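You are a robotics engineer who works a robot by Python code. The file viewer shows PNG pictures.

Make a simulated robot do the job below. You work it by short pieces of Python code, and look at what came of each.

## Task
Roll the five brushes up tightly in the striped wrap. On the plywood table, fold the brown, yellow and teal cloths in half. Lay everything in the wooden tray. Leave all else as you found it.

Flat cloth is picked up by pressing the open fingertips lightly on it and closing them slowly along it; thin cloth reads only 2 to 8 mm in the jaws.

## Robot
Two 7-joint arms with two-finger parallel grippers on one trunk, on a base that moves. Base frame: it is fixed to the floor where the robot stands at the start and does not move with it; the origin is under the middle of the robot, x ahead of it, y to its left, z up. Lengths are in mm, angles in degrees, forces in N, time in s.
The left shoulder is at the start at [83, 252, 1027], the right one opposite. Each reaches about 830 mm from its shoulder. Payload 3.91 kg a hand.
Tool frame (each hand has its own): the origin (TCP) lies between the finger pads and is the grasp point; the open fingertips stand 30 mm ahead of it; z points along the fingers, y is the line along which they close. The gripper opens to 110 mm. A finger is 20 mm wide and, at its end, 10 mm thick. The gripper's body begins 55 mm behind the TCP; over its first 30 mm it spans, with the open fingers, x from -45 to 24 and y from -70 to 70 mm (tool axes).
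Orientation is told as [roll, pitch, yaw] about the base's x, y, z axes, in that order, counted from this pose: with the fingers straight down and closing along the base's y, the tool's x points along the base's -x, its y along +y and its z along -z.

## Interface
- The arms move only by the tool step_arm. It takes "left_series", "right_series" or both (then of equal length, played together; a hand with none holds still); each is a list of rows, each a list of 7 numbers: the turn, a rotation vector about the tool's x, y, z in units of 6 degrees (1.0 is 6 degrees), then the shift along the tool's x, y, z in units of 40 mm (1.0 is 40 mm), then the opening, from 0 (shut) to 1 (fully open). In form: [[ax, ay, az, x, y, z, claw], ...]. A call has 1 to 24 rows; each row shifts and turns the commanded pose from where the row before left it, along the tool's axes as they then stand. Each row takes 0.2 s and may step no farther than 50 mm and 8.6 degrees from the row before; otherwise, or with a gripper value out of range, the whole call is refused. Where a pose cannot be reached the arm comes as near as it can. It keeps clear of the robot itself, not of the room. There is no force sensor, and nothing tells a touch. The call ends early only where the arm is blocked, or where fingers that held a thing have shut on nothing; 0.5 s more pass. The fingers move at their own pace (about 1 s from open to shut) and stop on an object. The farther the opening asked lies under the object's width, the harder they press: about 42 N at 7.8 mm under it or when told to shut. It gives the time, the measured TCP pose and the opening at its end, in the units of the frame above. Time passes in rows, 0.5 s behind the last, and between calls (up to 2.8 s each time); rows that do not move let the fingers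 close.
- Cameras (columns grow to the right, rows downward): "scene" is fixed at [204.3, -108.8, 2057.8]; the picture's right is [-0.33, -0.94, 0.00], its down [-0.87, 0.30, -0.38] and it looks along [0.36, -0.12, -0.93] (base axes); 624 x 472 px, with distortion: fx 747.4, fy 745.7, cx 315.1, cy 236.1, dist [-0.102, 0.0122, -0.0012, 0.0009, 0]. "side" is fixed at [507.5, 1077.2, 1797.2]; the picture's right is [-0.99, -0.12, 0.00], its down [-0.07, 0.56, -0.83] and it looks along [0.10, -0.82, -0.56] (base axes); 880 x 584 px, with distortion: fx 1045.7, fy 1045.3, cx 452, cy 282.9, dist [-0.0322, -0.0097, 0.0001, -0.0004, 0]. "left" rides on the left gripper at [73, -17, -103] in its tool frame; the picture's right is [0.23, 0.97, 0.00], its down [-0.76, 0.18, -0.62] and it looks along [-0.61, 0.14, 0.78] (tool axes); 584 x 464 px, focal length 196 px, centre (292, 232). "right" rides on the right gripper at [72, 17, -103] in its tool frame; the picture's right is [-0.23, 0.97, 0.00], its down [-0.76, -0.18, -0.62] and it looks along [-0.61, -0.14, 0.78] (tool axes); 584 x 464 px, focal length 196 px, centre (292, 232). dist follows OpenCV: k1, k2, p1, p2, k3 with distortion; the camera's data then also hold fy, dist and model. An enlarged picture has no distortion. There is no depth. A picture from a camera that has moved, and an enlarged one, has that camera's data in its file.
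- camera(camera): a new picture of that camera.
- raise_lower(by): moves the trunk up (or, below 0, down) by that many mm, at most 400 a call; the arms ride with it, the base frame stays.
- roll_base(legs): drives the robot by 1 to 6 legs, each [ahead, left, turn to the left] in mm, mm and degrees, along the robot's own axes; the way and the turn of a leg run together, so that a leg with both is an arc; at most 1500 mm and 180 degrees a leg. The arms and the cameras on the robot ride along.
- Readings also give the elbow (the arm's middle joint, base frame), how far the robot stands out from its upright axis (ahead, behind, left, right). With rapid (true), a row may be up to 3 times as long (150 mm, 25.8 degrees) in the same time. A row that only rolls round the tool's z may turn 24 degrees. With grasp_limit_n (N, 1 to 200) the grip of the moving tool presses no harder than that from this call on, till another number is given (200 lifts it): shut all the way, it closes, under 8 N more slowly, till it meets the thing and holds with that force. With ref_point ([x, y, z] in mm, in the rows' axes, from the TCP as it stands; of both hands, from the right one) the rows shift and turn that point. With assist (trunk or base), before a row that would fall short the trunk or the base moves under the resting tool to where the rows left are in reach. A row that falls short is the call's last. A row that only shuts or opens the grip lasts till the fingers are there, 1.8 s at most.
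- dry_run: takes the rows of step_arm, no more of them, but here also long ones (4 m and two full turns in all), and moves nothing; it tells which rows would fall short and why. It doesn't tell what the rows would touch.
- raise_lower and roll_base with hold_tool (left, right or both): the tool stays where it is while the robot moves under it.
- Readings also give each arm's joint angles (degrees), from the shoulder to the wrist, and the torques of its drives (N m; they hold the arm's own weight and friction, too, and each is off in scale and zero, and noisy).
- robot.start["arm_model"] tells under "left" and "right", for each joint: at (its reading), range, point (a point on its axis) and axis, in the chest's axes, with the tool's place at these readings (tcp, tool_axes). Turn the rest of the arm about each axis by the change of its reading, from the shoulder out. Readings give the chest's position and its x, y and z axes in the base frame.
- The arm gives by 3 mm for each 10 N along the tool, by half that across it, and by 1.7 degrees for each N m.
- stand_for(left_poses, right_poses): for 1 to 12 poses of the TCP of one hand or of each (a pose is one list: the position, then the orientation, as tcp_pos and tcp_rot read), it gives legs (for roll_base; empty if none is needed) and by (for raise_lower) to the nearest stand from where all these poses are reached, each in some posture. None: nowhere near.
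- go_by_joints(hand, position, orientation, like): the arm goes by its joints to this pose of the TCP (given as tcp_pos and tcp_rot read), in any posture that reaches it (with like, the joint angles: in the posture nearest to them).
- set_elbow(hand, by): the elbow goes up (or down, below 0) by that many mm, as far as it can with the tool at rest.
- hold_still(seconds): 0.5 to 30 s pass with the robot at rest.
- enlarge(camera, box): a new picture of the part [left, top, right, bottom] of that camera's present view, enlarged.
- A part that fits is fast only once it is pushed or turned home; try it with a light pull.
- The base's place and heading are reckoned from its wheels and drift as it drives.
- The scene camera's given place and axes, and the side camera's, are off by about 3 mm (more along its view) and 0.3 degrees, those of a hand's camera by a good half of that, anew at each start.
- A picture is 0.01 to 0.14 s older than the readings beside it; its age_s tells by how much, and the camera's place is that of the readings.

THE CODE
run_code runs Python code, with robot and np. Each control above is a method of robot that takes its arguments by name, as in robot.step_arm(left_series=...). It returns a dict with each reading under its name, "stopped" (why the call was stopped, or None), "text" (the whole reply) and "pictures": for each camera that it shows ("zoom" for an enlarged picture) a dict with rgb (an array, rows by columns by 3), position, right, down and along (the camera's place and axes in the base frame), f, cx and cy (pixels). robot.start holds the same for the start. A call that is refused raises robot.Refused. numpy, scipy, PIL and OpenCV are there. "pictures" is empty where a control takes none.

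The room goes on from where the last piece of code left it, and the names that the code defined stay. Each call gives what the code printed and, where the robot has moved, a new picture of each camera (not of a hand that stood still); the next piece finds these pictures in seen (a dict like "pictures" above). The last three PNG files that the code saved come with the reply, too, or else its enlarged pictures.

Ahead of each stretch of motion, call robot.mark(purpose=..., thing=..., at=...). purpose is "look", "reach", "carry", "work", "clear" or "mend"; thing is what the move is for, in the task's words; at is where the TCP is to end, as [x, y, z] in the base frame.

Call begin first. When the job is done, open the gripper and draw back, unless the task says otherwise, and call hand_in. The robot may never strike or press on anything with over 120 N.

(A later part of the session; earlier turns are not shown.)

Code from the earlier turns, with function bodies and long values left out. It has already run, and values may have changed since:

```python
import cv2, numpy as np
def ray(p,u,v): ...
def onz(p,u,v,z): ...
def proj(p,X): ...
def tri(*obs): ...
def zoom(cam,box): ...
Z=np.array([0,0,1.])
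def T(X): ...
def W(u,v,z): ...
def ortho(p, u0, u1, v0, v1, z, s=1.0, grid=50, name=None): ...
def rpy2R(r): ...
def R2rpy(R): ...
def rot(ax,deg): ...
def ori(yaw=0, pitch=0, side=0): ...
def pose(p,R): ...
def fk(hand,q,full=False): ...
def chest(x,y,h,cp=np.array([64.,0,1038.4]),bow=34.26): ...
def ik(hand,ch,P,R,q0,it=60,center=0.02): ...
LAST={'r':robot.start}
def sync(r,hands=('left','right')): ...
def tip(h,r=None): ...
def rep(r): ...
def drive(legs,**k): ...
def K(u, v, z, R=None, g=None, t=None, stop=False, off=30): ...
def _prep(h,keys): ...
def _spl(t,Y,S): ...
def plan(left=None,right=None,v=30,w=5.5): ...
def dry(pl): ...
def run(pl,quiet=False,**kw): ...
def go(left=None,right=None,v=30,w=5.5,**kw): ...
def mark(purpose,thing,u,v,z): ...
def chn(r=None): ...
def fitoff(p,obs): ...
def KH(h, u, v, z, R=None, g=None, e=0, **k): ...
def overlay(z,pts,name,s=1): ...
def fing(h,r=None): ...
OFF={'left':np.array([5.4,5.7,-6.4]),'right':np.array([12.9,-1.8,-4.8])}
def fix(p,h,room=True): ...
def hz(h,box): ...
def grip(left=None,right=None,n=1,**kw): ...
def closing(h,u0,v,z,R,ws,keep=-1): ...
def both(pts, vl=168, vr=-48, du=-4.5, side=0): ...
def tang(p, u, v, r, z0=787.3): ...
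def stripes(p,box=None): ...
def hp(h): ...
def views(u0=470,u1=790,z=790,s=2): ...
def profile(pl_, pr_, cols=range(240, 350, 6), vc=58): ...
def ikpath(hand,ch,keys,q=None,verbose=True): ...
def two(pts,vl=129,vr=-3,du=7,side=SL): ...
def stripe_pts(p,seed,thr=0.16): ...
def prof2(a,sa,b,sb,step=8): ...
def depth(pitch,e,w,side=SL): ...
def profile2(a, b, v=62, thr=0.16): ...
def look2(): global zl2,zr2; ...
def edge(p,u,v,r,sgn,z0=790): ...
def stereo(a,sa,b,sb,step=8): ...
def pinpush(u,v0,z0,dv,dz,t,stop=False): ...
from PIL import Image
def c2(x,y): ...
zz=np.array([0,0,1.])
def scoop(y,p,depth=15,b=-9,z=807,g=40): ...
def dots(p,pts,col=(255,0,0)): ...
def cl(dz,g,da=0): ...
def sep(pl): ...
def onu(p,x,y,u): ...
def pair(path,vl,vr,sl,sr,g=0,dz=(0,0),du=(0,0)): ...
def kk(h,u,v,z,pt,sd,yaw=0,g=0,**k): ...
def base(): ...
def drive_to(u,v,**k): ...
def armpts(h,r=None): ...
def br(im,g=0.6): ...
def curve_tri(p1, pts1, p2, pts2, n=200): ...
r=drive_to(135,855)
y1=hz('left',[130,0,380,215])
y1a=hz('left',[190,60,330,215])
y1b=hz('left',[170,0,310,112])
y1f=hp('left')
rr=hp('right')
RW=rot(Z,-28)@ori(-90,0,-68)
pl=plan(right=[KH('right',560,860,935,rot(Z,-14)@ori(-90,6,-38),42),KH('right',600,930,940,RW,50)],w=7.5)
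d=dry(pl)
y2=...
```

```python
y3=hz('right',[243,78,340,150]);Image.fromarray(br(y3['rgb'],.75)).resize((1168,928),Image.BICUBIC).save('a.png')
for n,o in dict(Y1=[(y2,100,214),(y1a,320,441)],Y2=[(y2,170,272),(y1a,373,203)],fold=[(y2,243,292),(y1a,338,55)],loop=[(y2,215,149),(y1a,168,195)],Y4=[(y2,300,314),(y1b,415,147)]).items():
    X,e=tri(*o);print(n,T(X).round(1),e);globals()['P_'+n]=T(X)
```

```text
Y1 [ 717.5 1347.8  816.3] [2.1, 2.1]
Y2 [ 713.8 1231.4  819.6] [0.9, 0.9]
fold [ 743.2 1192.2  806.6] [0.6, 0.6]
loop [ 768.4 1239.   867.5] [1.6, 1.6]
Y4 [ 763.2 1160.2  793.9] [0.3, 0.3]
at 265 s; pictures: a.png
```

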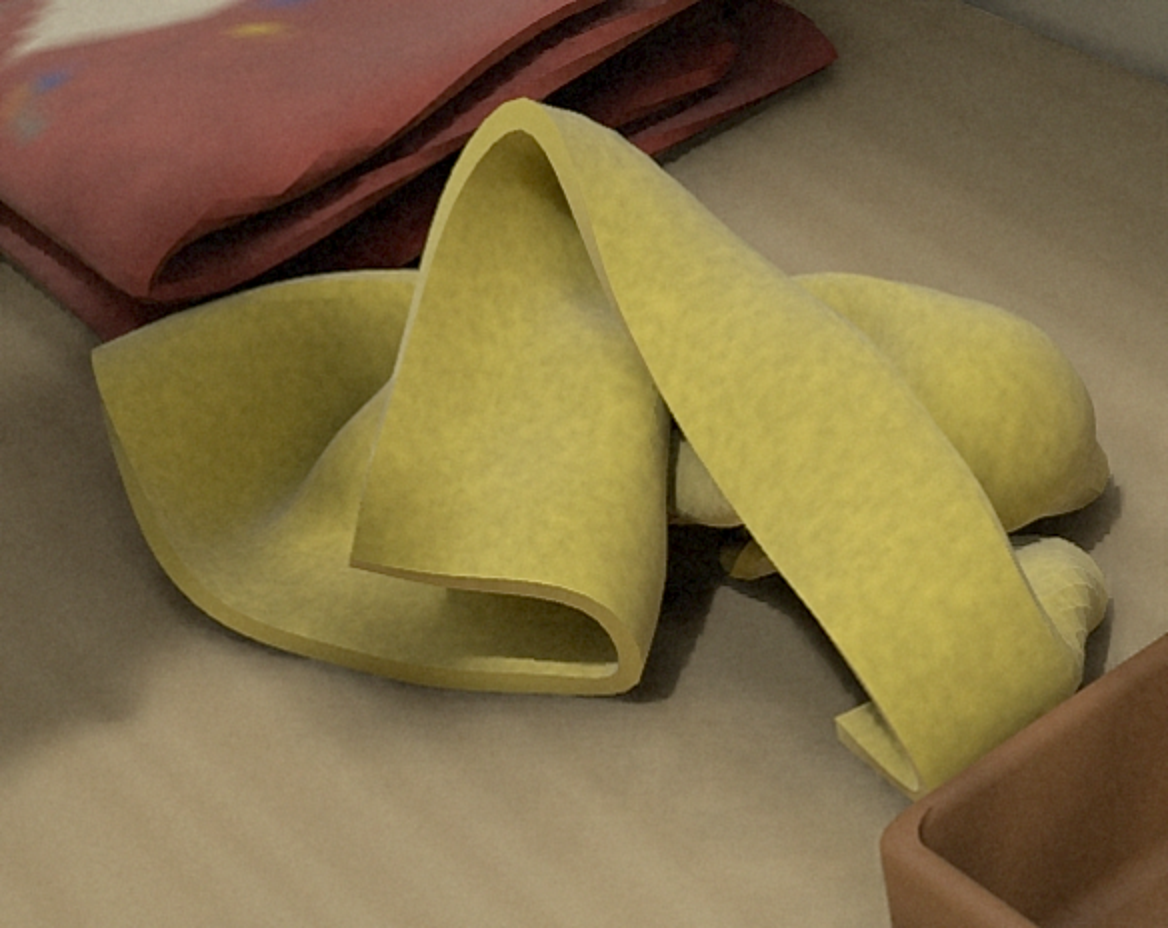

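```python
def y3p(x,y): return (x/2,y/2)
print('near edge',curve_tri(y3,[y3p(*p) for p in ((95,355),(112,430),(145,520),(200,600),(300,650),(450,683))],y1a,[(320,441),(350,408),(388,365),(393,320),(385,250),(378,190),(360,110),(342,60)]))
print('far edge',curve_tri(y3,[y3p(*p) for p in ((140,328),(200,305),(270,283),(350,272),(410,271))],y1a,[(320,441),(280,408),(240,362),(205,305),(187,255)]))
rr=hp('right');print('wall',[T(onz(rr,x,y,786)).round() for x,y in ((106,172),(170,134),(232,97))],[T(onz(y1f,x,y,786)).round() for x,y in ((497,353),(580,322))])
print('red',T(onz(y3,*y3p(105,340),790)).round(),T(onz(y3,*y3p(148,295),815)).round(),T(onz(y1a,320,450,790)).round(),T(onz(y1a,72,300,790)).round(),T(onz(y1a,245,385,790)).round())
```

```text
near edge [(array([ 709., 1326.,  825.]), 0.0), (array([ 689., 1261.,  844.]), 0.0), (array([ 701., 1306.,  804.]), 0.1), (array([ 703., 1298.,  789.]), 0.0), (array([ 763., 1428.,  688.]), 0.0), (array([ 726., 1235.,  788.]), 0.0)]
far edge [(array([ 726., 1346.,  816.]), 0.1), (array([ 738., 1342.,  816.]), 0.1), (array([ 751., 1335.,  816.]), 0.1), (array([ 766., 1328.,  814.]), 0.0), (array([ 777., 1323.,  811.]), 0.0)]
wall [array([ 306., 1485.,  786.]), array([ 503., 1493.,  786.]), array([ 713., 1503.,  786.])] [array([ 284., 1455.,  786.]), array([ 285., 1335.,  786.])]
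red [ 734. 1403.  790.] [ 733. 1358.  815.] [ 729. 1374.  790.] [ 901. 1347.  790.] [ 781. 1353.  790.]
at 265 s; pictures: none, as the robot has not moved
```

```python
def un(x): x=np.array(x,float);return x/np.linalg.norm(x)
def toolR(zt,xt):
    zt=un(zt);xt=un(xt-zt*(xt@zt));return np.c_[W(*xt),W(*np.cross(zt,xt)),W(*zt)]
e1=un([0.95,-0.31,0]);e2=un([-0.39,-0.82,-0.46]);nY=un(np.cross(e2,e1));e2p=np.cross(e1,nY);e2p*=np.sign(e2p@e2)
al=np.radians(12);dY=np.cos(al)*e1+np.sin(al)*e2p;xY=-np.sin(al)*e1+np.cos(al)*e2p
o=np.radians(34);zY=np.cos(o)*dY-np.sin(o)*nY;yY=np.cos(o)*nY+np.sin(o)*dY
RY=toolR(zY,xY);print(zY,xY,yY)
PlowY=P_Y1+16*dY+7*xY-(16*np.tan(o)+3)*nY;cY=PlowY+18*yY;preY=cY-30*dY+12*nY
print(PlowY,(PlowY-10*yY+10*xY),cY,preY)
pl=plan(left=[KH('left',*preY,RY,36)],v=22);d=dry(pl)
if 'every row' in d['text']:
    mark('reach','yellow cloth',*cY);run(pl);print(armpts('left'))
    y4=hz('left',[200,80,400,240]);y5=hz('right',[215,70,335,150])
    Image.fromarray(br(np.hstack([dots(y4,[P_Y1,PlowY+10*xY,PlowY-10*xY]),y5['rgb']]),.8)).save('a.png')
```

```text
[ 0.8 -0.2 -0.6] [-0.5 -0.8 -0.4] [ 0.4 -0.6  0.7]
[ 730.1 1340.7  799.4] [ 721.7 1339.3  788.1] [ 736.8 1329.4  811.7] [ 708.9 1338.6  825.3]
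dry 10 rows: every row is in reach
left tip [ 707.7 1358.1  819.9] w 37.0 err [-0.2  0.   0.4] [-0.3 -0.   0. ] elb [ 239. 1414. 1044.] q [32, 70, -27, 90, -107, 19, -127]
right tip [607.5 941.  935.8] w 49.0 err [-0.5  0.2  0.1] [-0. -0.  0.] elb [ 457.  456. 1026.] q [85, 31, -86, 117, -159, 32, 47]
t 267.5 chest [ 174.4  855.2 1175.5]
[[193.0, 1037.0, 1167.0], [193.0, 1107.0, 1167.0], [198.0, 1201.0, 1133.0], [239.0, 1414.0, 1044.0], [334.0, 1426.0, 1005.0], [531.0, 1392.0, 946.0], [575.0, 1383.0, 914.0]]
at 267 s; pictures: scene, left, side, a.png
```

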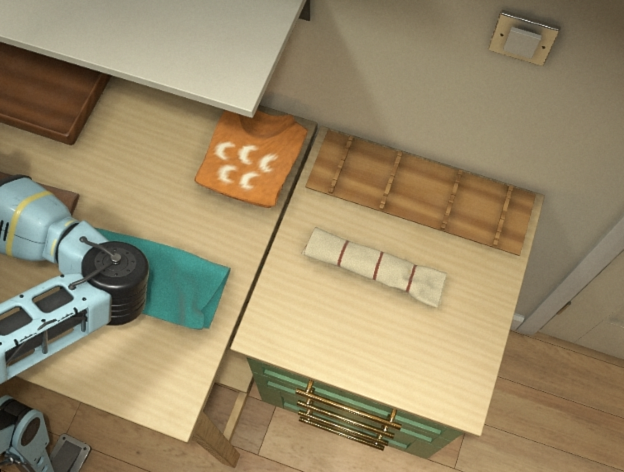

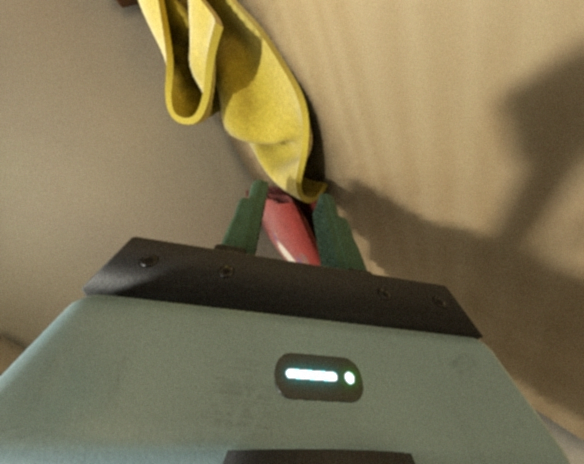

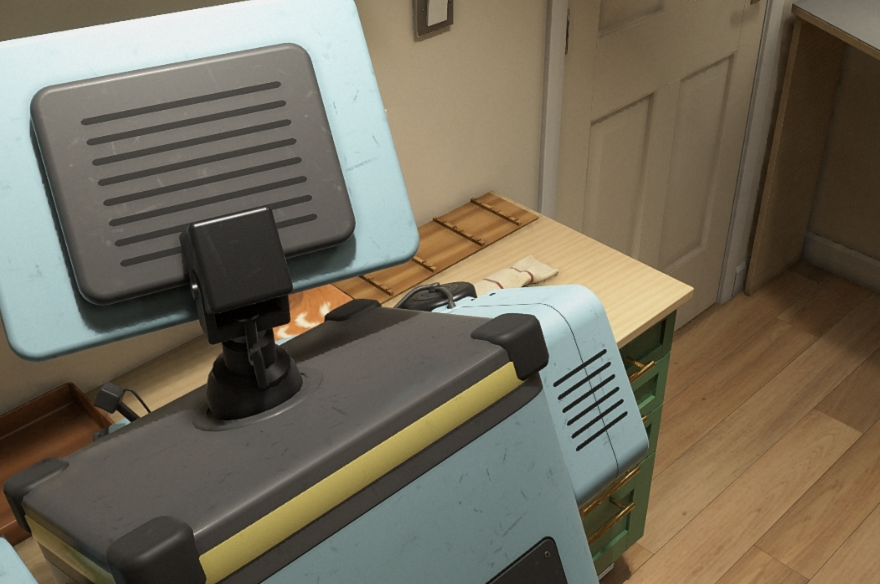

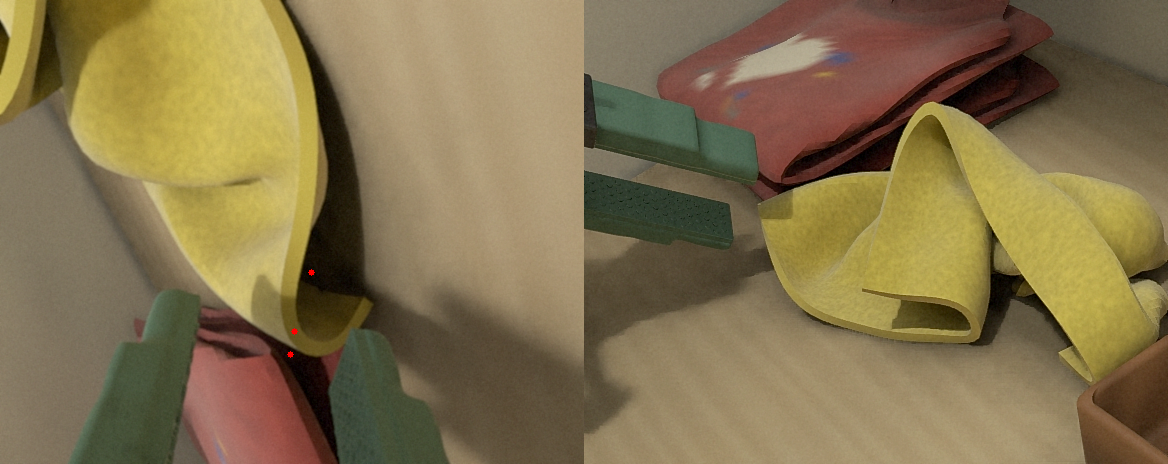

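```python
print('true corner',T(onz(y4,372,300,789)).round())
lf=hp('left');y6=hz('left',[130,0,290,128])
print('side edge',curve_tri(y3,[y3p(*p) for p in ((352,562),(362,500),(380,430),(405,340),(425,250),(460,160))],y1a,[(373,203),(330,215),(280,233),(235,245),(195,238),(172,212),(168,185)]))
print('held edge',curve_tri(y3,[y3p(*p) for p in ((400,572),(470,582),(540,588),(600,612))],y1a,[(373,203),(362,160),(350,110),(337,58)]))
X,e=tri((y3,176,282),(y1a,373,203));print(T(X),e)
Image.fromarray(dots(y6,[P_Y2])).save('a.png')
```

```text
true corner [ 710. 1346.  789.]
side edge [(array([ 714., 1231.,  820.]), 0.9), (array([ 718., 1233.,  828.]), 0.1), (array([ 727., 1238.,  834.]), 0.0), (array([ 739., 1246.,  840.]), 0.0), (array([ 750., 1252.,  849.]), 0.1), (array([ 761., 1253.,  858.]), 0.0)]
held edge [(array([ 719., 1227.,  817.]), 0.0), (array([ 727., 1215.,  816.]), 0.0), (array([ 734., 1202.,  816.]), 0.0), (array([ 740., 1195.,  811.]), 0.0)]
[ 713.5 1231.3  819.9] [1.0, 1.0]
at 267 s; pictures: a.png
```

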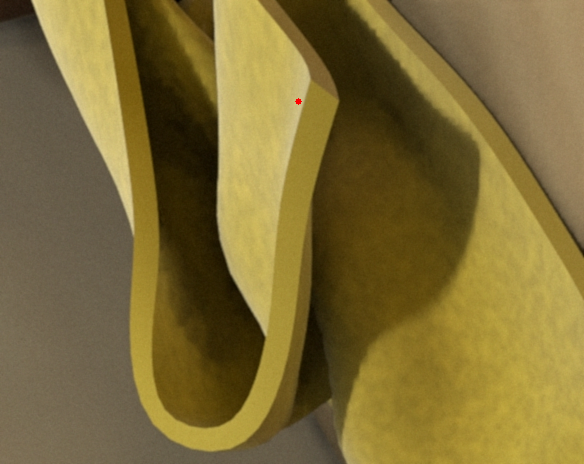

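```python
X,e=tri((y6,322,95),(y1a,373,203),(y3,176,282));print(T(X),e);C2=T(X)
aY=un([np.cos(np.radians(-14)),np.sin(np.radians(-14)),0]);zY=un(np.sin(np.radians(57))*aY-np.cos(np.radians(57))*zz)
x0=np.array([aY[1],-aY[0],0]);y0=np.cos(np.radians(57))*aY+np.sin(np.radians(57))*zz
xY=np.cos(np.radians(16))*x0-np.sin(np.radians(16))*y0;yY=np.cos(np.radians(16))*y0+np.sin(np.radians(16))*x0
RY=toolR(zY,xY);PlowY=C2+17*aY+1*xY;PlowY[2]=803.5;cY=PlowY+20*yY;preY=cY-32*aY+15*zz
print(zY,xY,yY,PlowY,cY,preY)
pl=plan(left=[KH('left',684,1305,842,RY,40),KH('left',*preY,RY,40)],v=24);d=dry(pl)
if 'every row' in d['text']:
    mark('reach','yellow cloth',*cY);run(pl);print(armpts('left'))
    y4=hz('left',[200,80,400,240]);y5=hz('right',[215,70,335,150])
    Image.fromarray(br(np.hstack([dots(y4,[C2,PlowY+10*xY,PlowY-10*xY]),dots(y5,[C2,PlowY+10*xY,PlowY-10*xY])]),.8)).save('a.png')
```

```text
[ 713.8 1232.3  817.4] [1.9, 1.7, 1.6]
[ 0.8 -0.2 -0.5] [-0.4 -0.9 -0.2] [ 0.4 -0.4  0.8] [ 730.  1227.3  803.5] [ 738.8 1219.4  819.6] [ 707.7 1227.2  834.6]
dry 6 rows: every row is in reach
left tip [ 706.4 1246.6  829.7] w 40.0 err [-0.3  0.   0.8] [ 0.1 -0.2 -0.3] elb [ 232. 1378.  976.] q [27, 56, -16, 104, -136, 32, -94]
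right tip [607.6 941.  935.8] w 49.0 err [-0.4  0.3  0.1] [-0. -0.  0.] elb [ 457.  456. 1026.] q [85, 31, -86, 117, -159, 32, 47]
t 269.1 chest [ 174.4  855.2 1175.5]
[[193.0, 1037.0, 1167.0], [193.0, 1107.0, 1167.0], [196.0, 1190.0, 1112.0], [232.0, 1378.0, 976.0], [332.0, 1366.0, 955.0], [527.0, 1292.0, 949.0], [572.0, 1280.0, 919.0]]
at 269 s; pictures: scene, left, side, a.png
```

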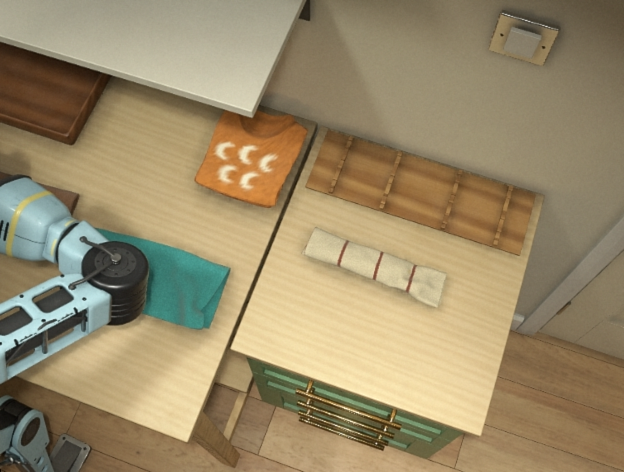

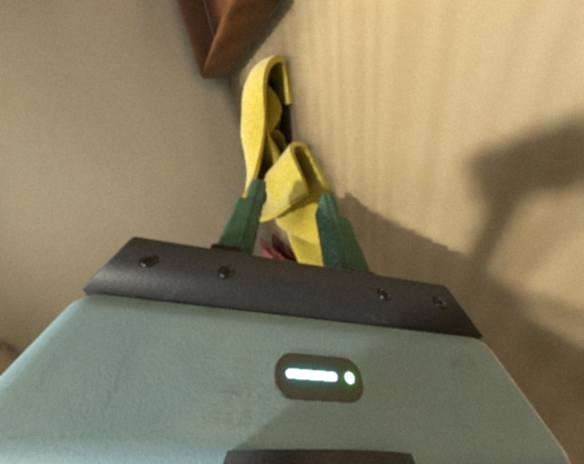

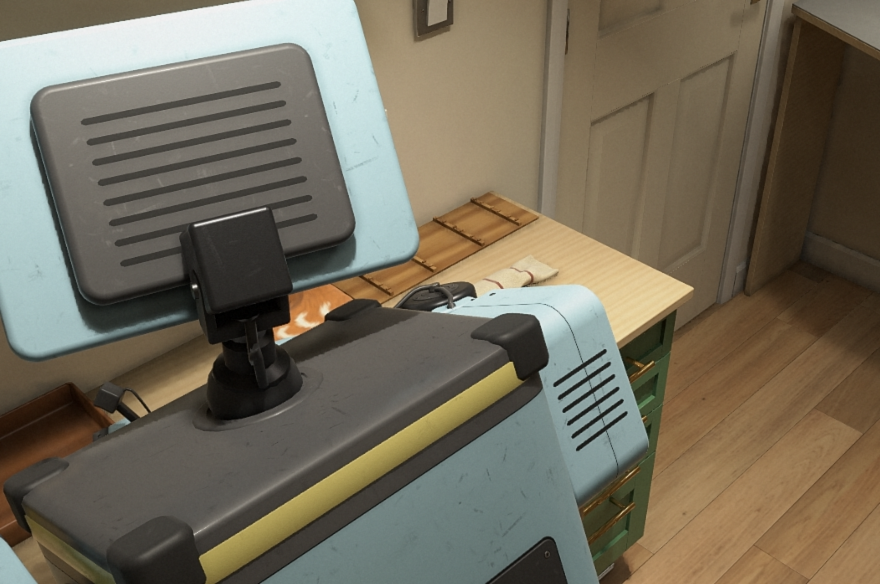

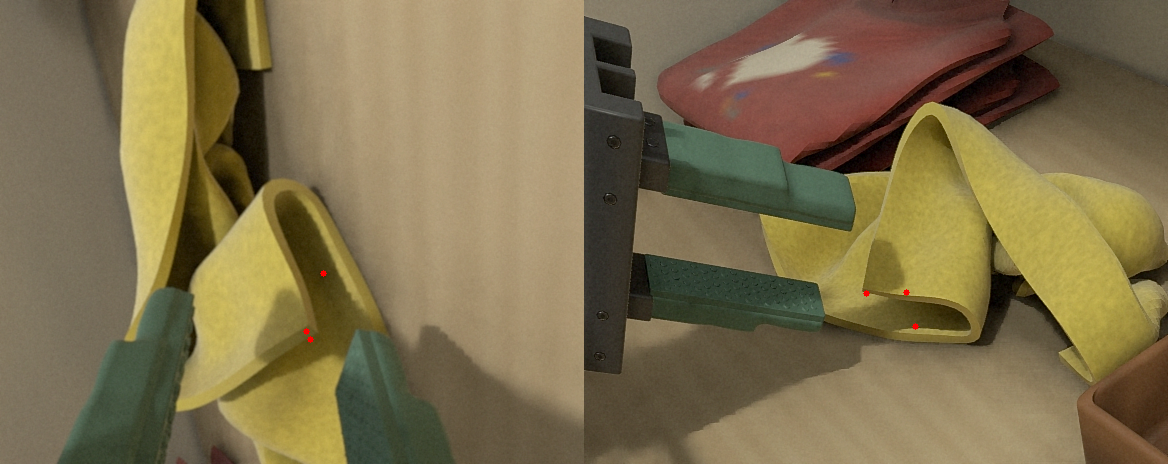

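```python
def cl(dz,g,da=0): return PlowY+dz*zz+da*aY+max(g,4)/2*yY
L=[KH('left',*(cY-14*aY+5*zz),RY,40,t=1),KH('left',*cY,RY,40,t=2,stop=True),KH('left',*cl(5,30,1),RY,30,t=1),KH('left',*cl(10,19,2),RY,19,t=1),KH('left',*cl(14,9,2),RY,9,t=1),KH('left',*cl(16,0,2),RY,0,t=1),KH('left',*cl(16,0,2),RY,0,t=2)]
go(left=L,grasp_limit_n=25)
y4=hz('left',[200,80,400,240]);y5=hz('right',[215,70,335,150])
Image.fromarray(br(np.hstack([y4['rgb'],y5['rgb']]),.8)).save('a.png')
```

```text
left tip [ 731.6 1245.5  815.8] w 2.5 err [-0.3 -0.1  0.4] [ 0.1 -0.2  0.1] elb [ 255. 1365.  964.] q [33, 53, -20, 98, -136, 31, -97]
right tip [607.7 940.9 935.6] w 49.0 err [-0.3  0.1 -0.1] [-0. -0.  0.] elb [ 457.  456. 1026.] q [85, 31, -86, 117, -159, 32, 47]
t 271.3 chest [ 174.4  855.2 1175.5]
at 271 s; pictures: scene, left, side, a.png
```

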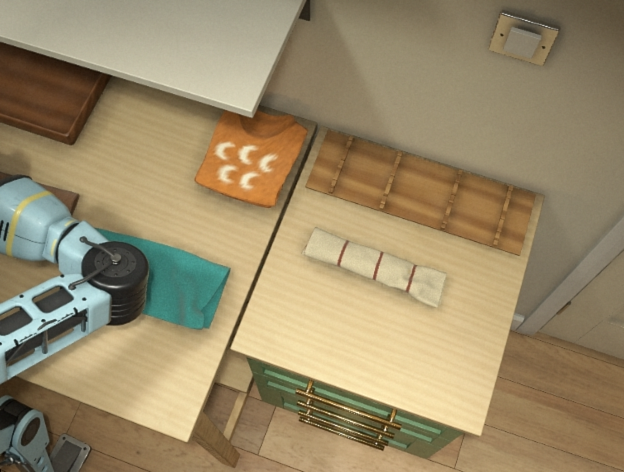

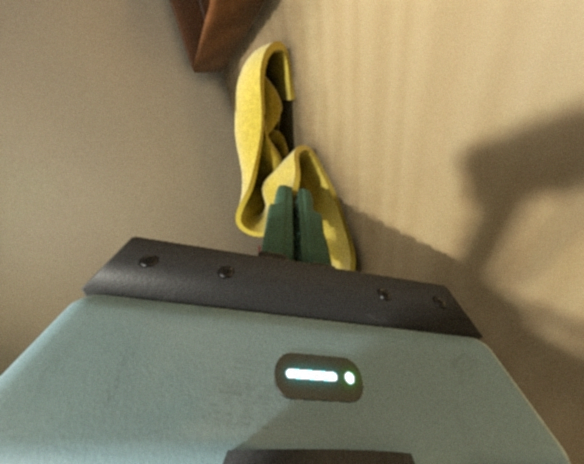

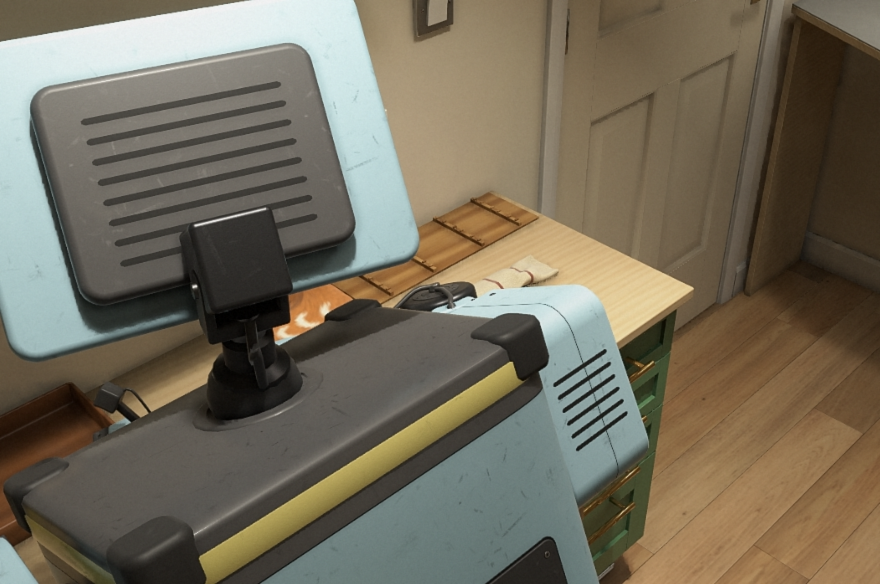

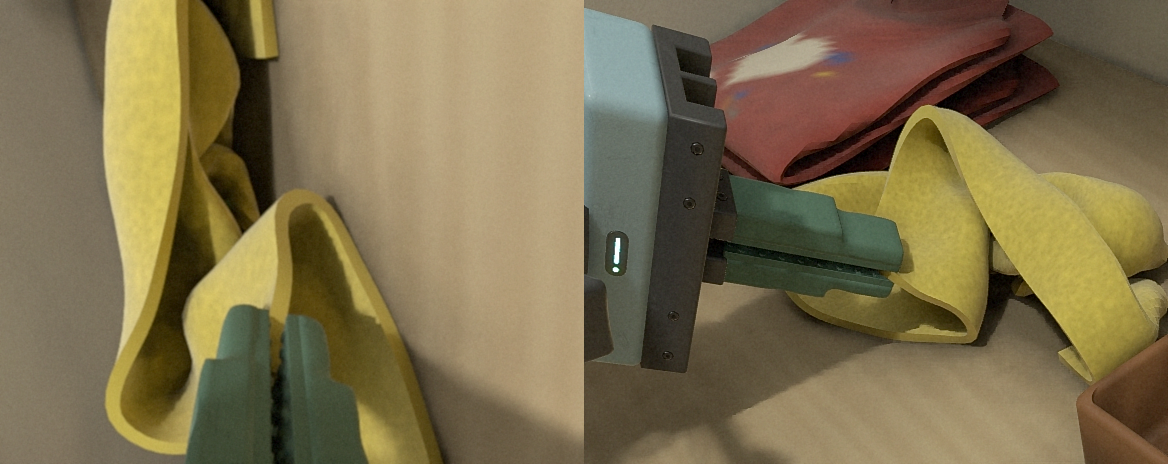

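```python
L=[KH('left',718,1222,875,rot(Z,-12)@ori(90,54,-5),0),KH('left',660,1205,965,rot(Z,-7)@ori(90,42,0),0),KH('left',590,1165,1075,rot(Z,-3)@ori(90,20,0),0),KH('left',545,1125,1180,ori(90,0,0),0)]
pl=plan(left=L,v=26);d=dry(pl)
if 'every row' in d['text']:
    mark('work','yellow cloth',545,1125,1180);run(pl);print(armpts('left'))
```

```text
dry 19 rows: every row is in reach
left tip [ 543.6 1144.7 1174.4] w 2.8 err [-0.4  0.2  0.2] [-0.  -0.1 -0.1] elb [ 383. 1368. 1253.] q [136, 56, -76, 109, -66, 115, -30]
right tip [607.9 940.4 935.3] w 49.0 err [-0.1 -0.4 -0.4] [ 0.  0. -0.] elb [ 458.  457. 1027.] q [85, 31, -86, 117, -160, 32, 47]
t 275.6 chest [ 174.4  855.1 1175.4]
[[193.0, 1037.0, 1167.0], [193.0, 1107.0, 1167.0], [244.0, 1190.0, 1188.0], [383.0, 1368.0, 1253.0], [449.0, 1309.0, 1306.0], [544.0, 1145.0, 1394.0], [544.0, 1145.0, 1339.0]]
at 276 s; pictures: scene, left, side
```

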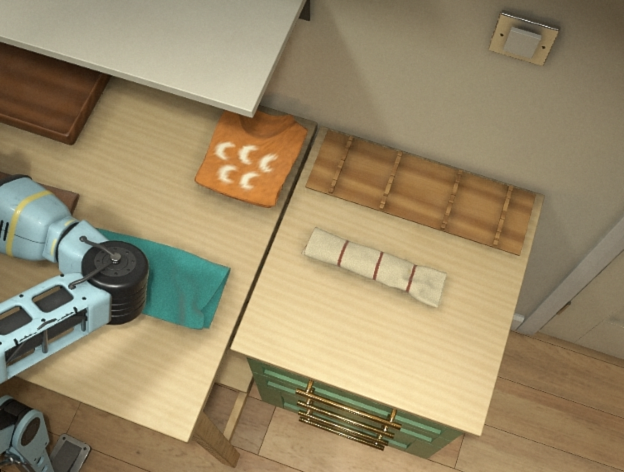

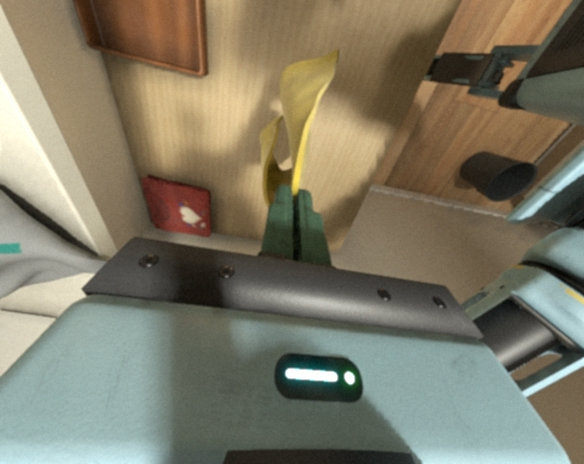

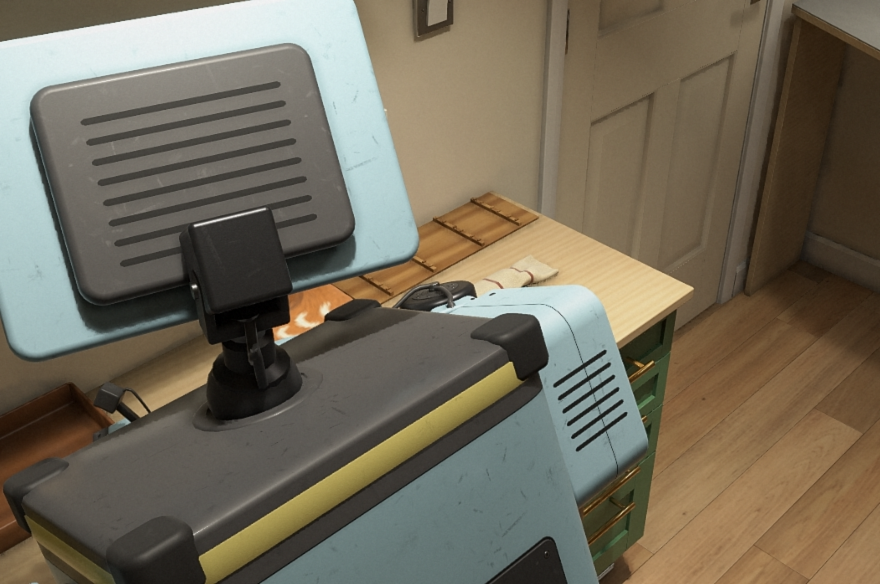

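```python
lc=hz('left',[230,35,380,205]);rc=hz('right',[60,0,330,215]);rf=hp('right')
Image.fromarray(br(np.hstack([lc['rgb'],rc['rgb']]),.8)).save('a.png')
```

```text
at 280 s; pictures: a.png
```

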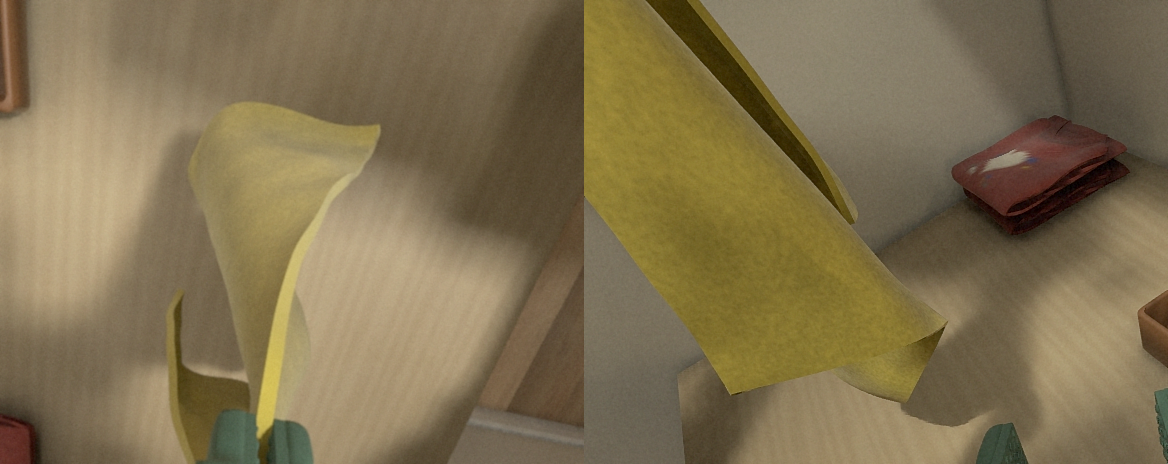

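```python
X,e=tri((lc,379,126),(rc,147,393));print(T(X),e);Q2=T(X)
print('long',curve_tri(rc,[(135,375),(115,345),(85,312),(45,262),(5,208)],lc,[(379,126),(377,148),(360,172),(335,195),(310,230),(295,265),(283,310),(270,390)]))
print('low',curve_tri(rc,[(175,388),(215,378),(260,366),(320,345),(362,323)],lc,[(379,126),(350,125),(320,120),(280,106),(240,103),(215,118),(195,150),(190,178)]))
X,e=tri((lc,180,293),(rc,270,222));print('other',T(X),e)
```

```text
[ 494.1 1043.2  955.1] [3.9, 3.9]
long [(array([ 496., 1044.,  963.]), 3.2), (array([ 500., 1044.,  976.]), 2.1), (array([ 502., 1045.,  989.]), 2.0), (array([ 506., 1045., 1006.]), 1.2), (array([ 507., 1053., 1019.]), 0.2)]
low [(array([ 499., 1045.,  950.]), 0.0), (array([ 514., 1047.,  944.]), 0.1), (array([ 532., 1049.,  937.]), 0.1), (array([ 562., 1050.,  930.]), 0.1), (array([ 587., 1064.,  920.]), 0.0)]
other [ 583.3 1151.9  949.7] [6.2, 6.2]
at 280 s; pictures: none, as the robot has not moved
```

```python
dl=45;a=np.radians(dl);rel=Q2[:2]-[545,1125];q=np.r_[np.array([545,1125])+np.array([[np.cos(a),-np.sin(a)],[np.sin(a),np.cos(a)]])@rel,Q2[2]]
RW=rot(Z,-30)@ori(-90,0,-87);f=T(RW[:,2]);print(q,f)
pl=plan(left=[KH('left',545,1125,1180,ori(90+dl,0,0),0,t=9)],right=[KH('right',*(q-50*f+8*zz),RW,50,t=9)]);d=dry(pl)
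if 'every row' in d['text']:
    mark('reach','yellow cloth',*q);run(pl);robot.hold_still(seconds=1.0)
    lc=hz('left',[230,35,380,205]);rc=hz('right',[190,60,400,240])
    Image.fromarray(br(np.hstack([lc['rgb'],rc['rgb']]),.8)).save('a.png')
```

```text
[ 566.9 1031.2  955.1] [ 0.5  0.9 -0.1]
dry 9 rows: every row is in reach
left tip [ 543.2 1144.2 1174.1] w 2.8 err [-0.8 -0.2 -0.1] [-0.1  0.1 -0. ] elb [ 367. 1371. 1279.] q [146, 57, -89, 110, -63, 110, 12]
right tip [550.  998.8 961. ] w 49.0 err [-0.   0.2 -0.4] [-0.2 -0.2 -0.2] elb [301. 559. 855.] q [40, 12, -54, 119, -164, 31, 6]
t 285.1 chest [ 174.2  855.2 1176. ]
at 287 s; pictures: scene, right, left, side, a.png
```

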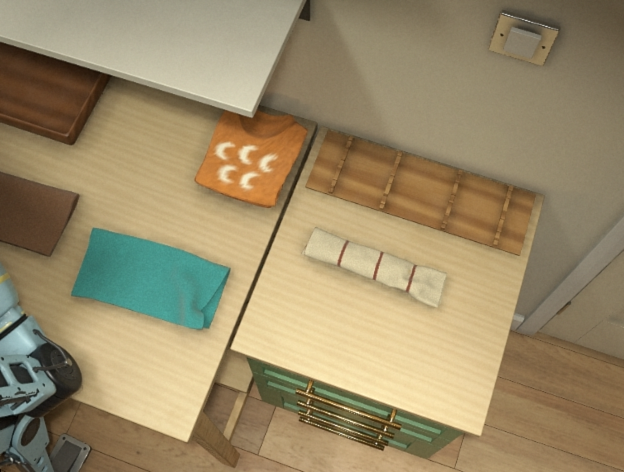

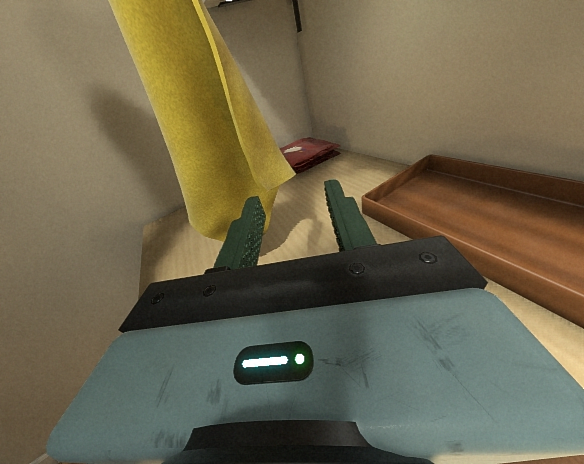

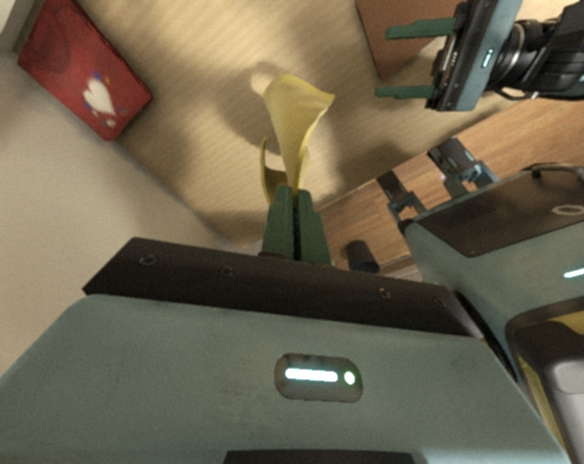

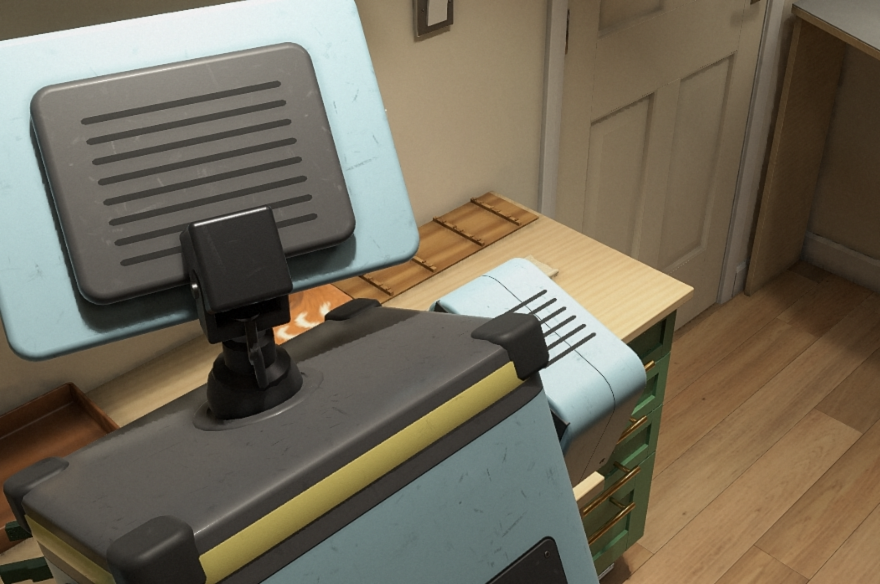

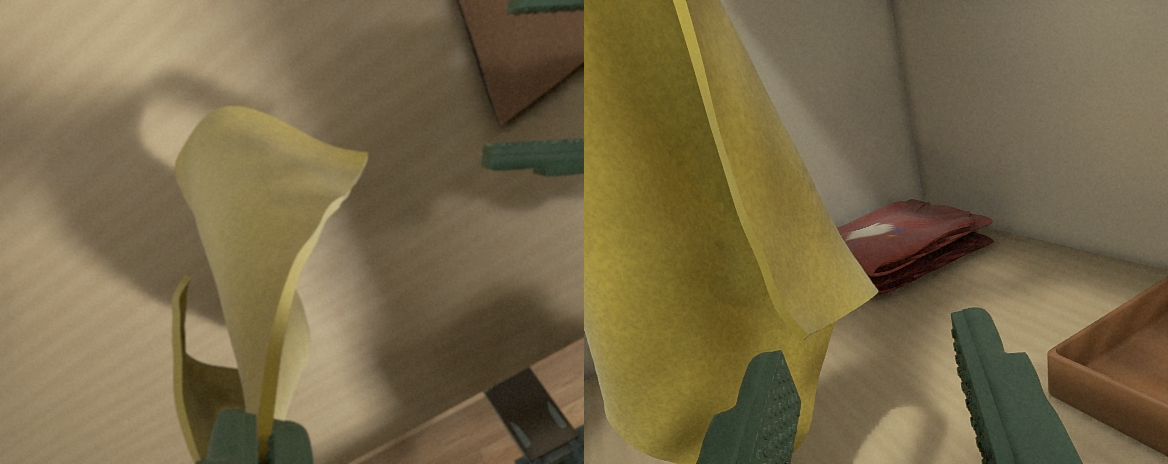

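```python
lc=hz('left',[230,35,380,205]);rc=hz('right',[190,60,400,240])
Image.fromarray(br(np.hstack([lc['rgb'],rc['rgb']]),.8)).save('a.png')
X,e=tri((lc,367,153),(rc,222,337));print(T(X),e);Q2=T(X)
print('low',curve_tri(rc,[(245,324),(270,308),(293,293)],lc,[(367,153),(330,148),(300,130),(260,111),(225,106),(200,125),(176,165)]))
print('long',curve_tri(rc,[(200,312),(183,275),(160,225),(140,160)],lc,[(367,153),(360,178),(335,203),(310,245),(290,275),(278,330)]))
print(armpts('right'))
r_=LAST['r'];ch=(np.array(r_['chest position']),np.array(r_['chest axes']).T)
for sd in (-87,-78,-72,-66):
    R_=rot(Z,-32)@ori(-90,0,sd);f=T(R_[:,2]);ks=[KH('right',*(Q2+s*f+8*zz),R_,40) for s in (-10,20)]
    print(sd);ikpath('right',ch,ks)
```

```text
[ 551.5 1046.3  949. ] [8.9, 8.9]
low [(array([ 557., 1045.,  951.]), 3.8), (array([ 570., 1056.,  948.]), 0.0), (array([ 589., 1070.,  943.]), 0.0)]
long [(array([ 545., 1076.,  951.]), 0.0), (array([ 545., 1082.,  967.]), 0.0), (array([ 545., 1089.,  987.]), 0.0), (array([ 548., 1092., 1010.]), 0.0)]
[[192.0, 673.0, 1168.0], [192.0, 603.0, 1168.0], [220.0, 583.0, 1074.0], [301.0, 559.0, 855.0], [356.0, 643.0, 876.0], [439.0, 809.0, 972.0], [467.0, 856.0, 969.0]]
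-87
r [ 554. 1049.  953.] [  23.  -12.  -40.  111. -153.   38.  -33.] 0 0 [209. 692. 846.]
r [ 570. 1074.  952.] [  26.  -15.  -41.  105. -154.   35.  -32.] 0 0 [230. 706. 852.]
-78
r [ 554. 1049.  955.] [  22.  -18.  -38.  114. -162.   53.  -30.] 0 0 [207. 724. 857.]
r [ 570. 1074.  949.] [  24.  -21.  -38.  107. -162.   50.  -32.] 0 0 [220. 740. 864.]
-72
r [ 555. 1049.  956.] [  33.   -8.  -44.  115. -162.   57.  -13.] 14 3 [267. 672. 850.]
r [ 570. 1073.  946.] [  37.  -10.  -46.  108. -162.   52.  -11.] 8 3 [288. 683. 858.]
-66
r [ 555. 1049.  957.] [  58.    4.  -62.  115. -162.   62.   21.] 15 3 [391. 605. 899.]
r [ 569. 1073.  945.] [  59.    2.  -63.  108. -162.   58.   21.] 17 3 [398. 620. 905.]
at 288 s; pictures: a.png
```

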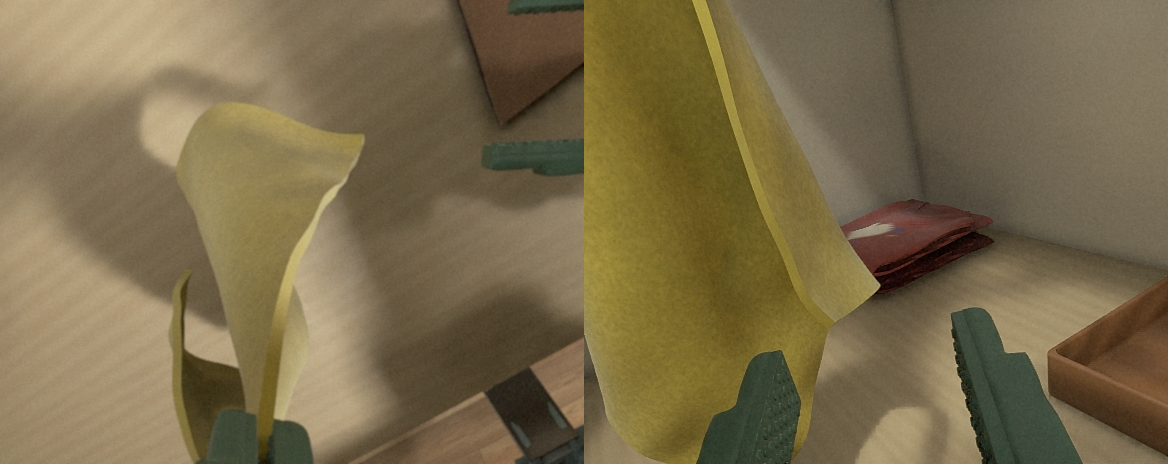

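```python
lc=hz('left',[230,35,380,205]);rc=hz('right',[190,60,400,240])
Image.fromarray(br(np.hstack([lc['rgb'],rc['rgb']]),.8)).save('a.png')
X,e=tri((lc,363,135),(rc,247,324));print(T(X),e)
for az,sd in ((-15,-75),(-5,-75),(-5,-82)):
    R_=rot(Z,az)@ori(-90,0,sd);f=T(R_[:,2]);q=np.array([590,1050,952.]);ks=[KH('right',*(q+s*f+8*zz),R_,40) for s in (-40,20)]
    print(az,sd);ikpath('right',ch,ks)
print(LAST['r']['right_joint torques'])
```

```text
[ 561.5 1044.9  950.4] [7.5, 7.5]
-15 -75
r [ 588. 1023.  966.] [  64.   14.  -60.  107. -129.   38.   -7.] 0 0 [416. 550. 926.]
r [ 603. 1079.  951.] [  66.    5.  -63.   96. -130.   34.   -8.] 0 0 [429. 600. 932.]
-5 -75
r [ 595. 1022.  966.] [ 82.  19. -77. 100. -94.  23. -26.] 0 0 [ 473.  520. 1006.]
r [ 600. 1080.  951.] [ 83.  10. -80.  89. -95.  21. -26.] 0 0 [ 481.  576. 1003.]
-5 -82
r [ 595. 1021.  961.] [ 105.   18. -111.   98. -109.  -14.    7.] 0 0 [ 512.  527. 1111.]
r [ 600. 1081.  953.] [ 103.    8. -109.   88. -108.  -13.    7.] 0 0 [ 518.  583. 1096.]
[8.93, -4.38, 3.77, 7.31, -0.05, -0.86, -0.02]
at 288 s; pictures: a.png
```

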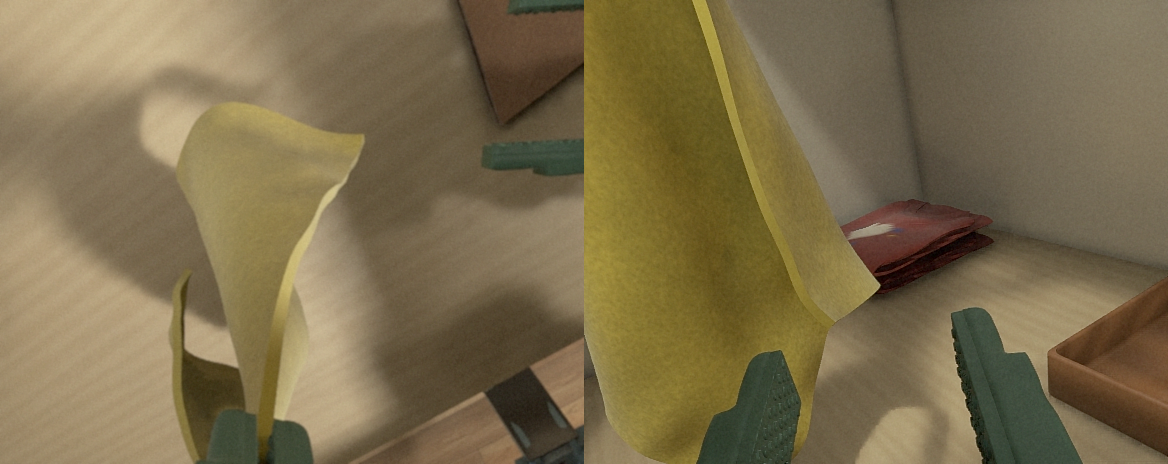

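```python
def tipr(h):
    r=LAST['r'];R_=rpy2R(r[h+'_tcp_rot']);return T(np.array(r[h+'_tcp_pos'])+30*R_[:,2])-OFF[h],np.array([T(R_[:,i]) for i in range(3)]),r[h+'_grip_width']
tp,ax,w=tipr('right');print(tp,ax,w)
ld=hz('left',[300,10,450,130])
pts=[tp+s*(w/2+t)*ax[1]+10*ax[0] for s in (1,-1) for t in (0,10)]
Image.fromarray(br(dots(ld,pts),.8)).resize((1168,928)).save('a.png')
print([np.round(proj(ld,W(*p))) for p in pts])
Image.fromarray(br(dots(rc,pts),.8)).save('b.png')
```

```text
[542.  988.  965.3] [[ 0.   0.   1. ]
 [ 0.9 -0.5  0. ]
 [ 0.5  0.9 -0.1]] 49.0
[array([[323., 175.]]), array([[331., 134.]]), array([[288., 352.]]), array([[282., 384.]])]
at 288 s; pictures: a.png, b.png
```

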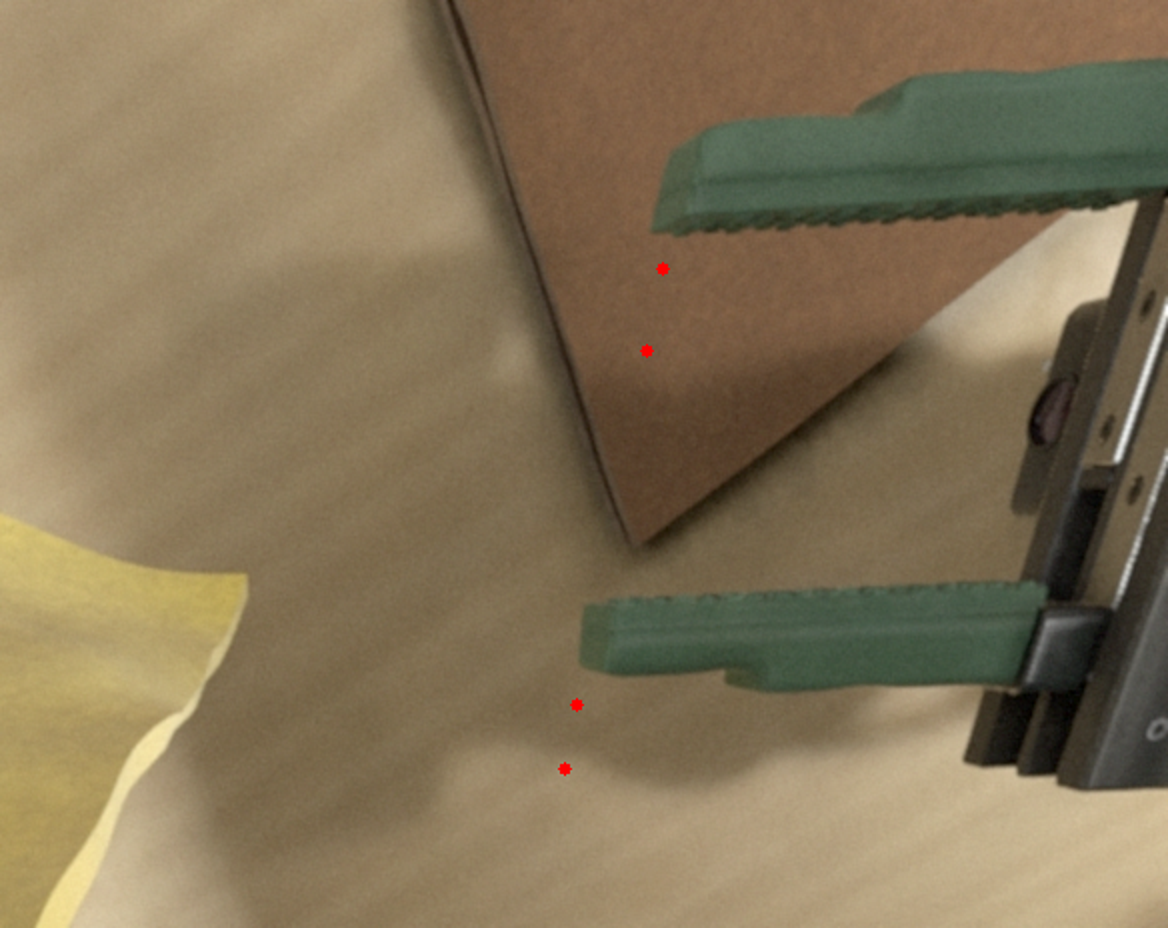

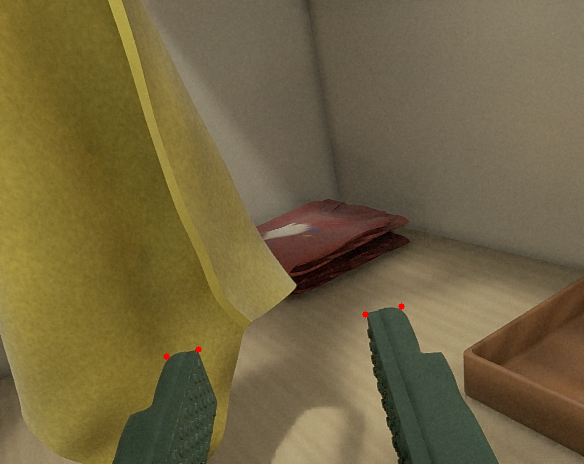

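```python
lc2=dict(lc);lc2['position']=lc['position']-W(*(15*ax[1]))
X,e=tri((lc2,363,135),(rc,247,324));Q2=T(X);print(Q2,e)
RW=rot(Z,-11)@ori(-90,0,-76);f=T(RW[:,2]);c=un([f[1],-f[0],0]);g0=Q2+20*f+6*c+7*zz
pl=plan(right=[KH('right',*(g0-36*f),RW,48,t=5)]);d=dry(pl)
if 'every row' in d['text']:
    run(pl)
    lc=hz('left',[260,20,420,150]);rc=hz('right',[190,80,400,250])
    tp,ax,w=tipr('right');pts=[tp+s*(w/2+t)*ax[1]+10*ax[0] for s in (1,-1) for t in (0,10)]
    Image.fromarray(br(np.hstack([dots(lc,pts),dots(rc,[Q2])]),.8)).save('a.png')
```

```text
[ 555.4 1049.7  949.6] [0.2, 0.2]
dry 5 rows: every row is in reach
left tip [ 543.3 1144.2 1174.2] w 2.8 err [-0.7 -0.3  0. ] [-0.1  0.1 -0.1] elb [ 367. 1371. 1279.] q [146, 57, -89, 110, -63, 110, 12]
right tip [ 566.3 1044.1  956.4] w 49.0 err [-0.1 -0.1  0.1] [ 0.2 -0.1  0. ] elb [420. 555. 929.] q [65, 13, -64, 106, -125, 33, -10]
t 289.2 chest [ 174.2  855.1 1176.3]
at 289 s; pictures: scene, right, side, a.png
```

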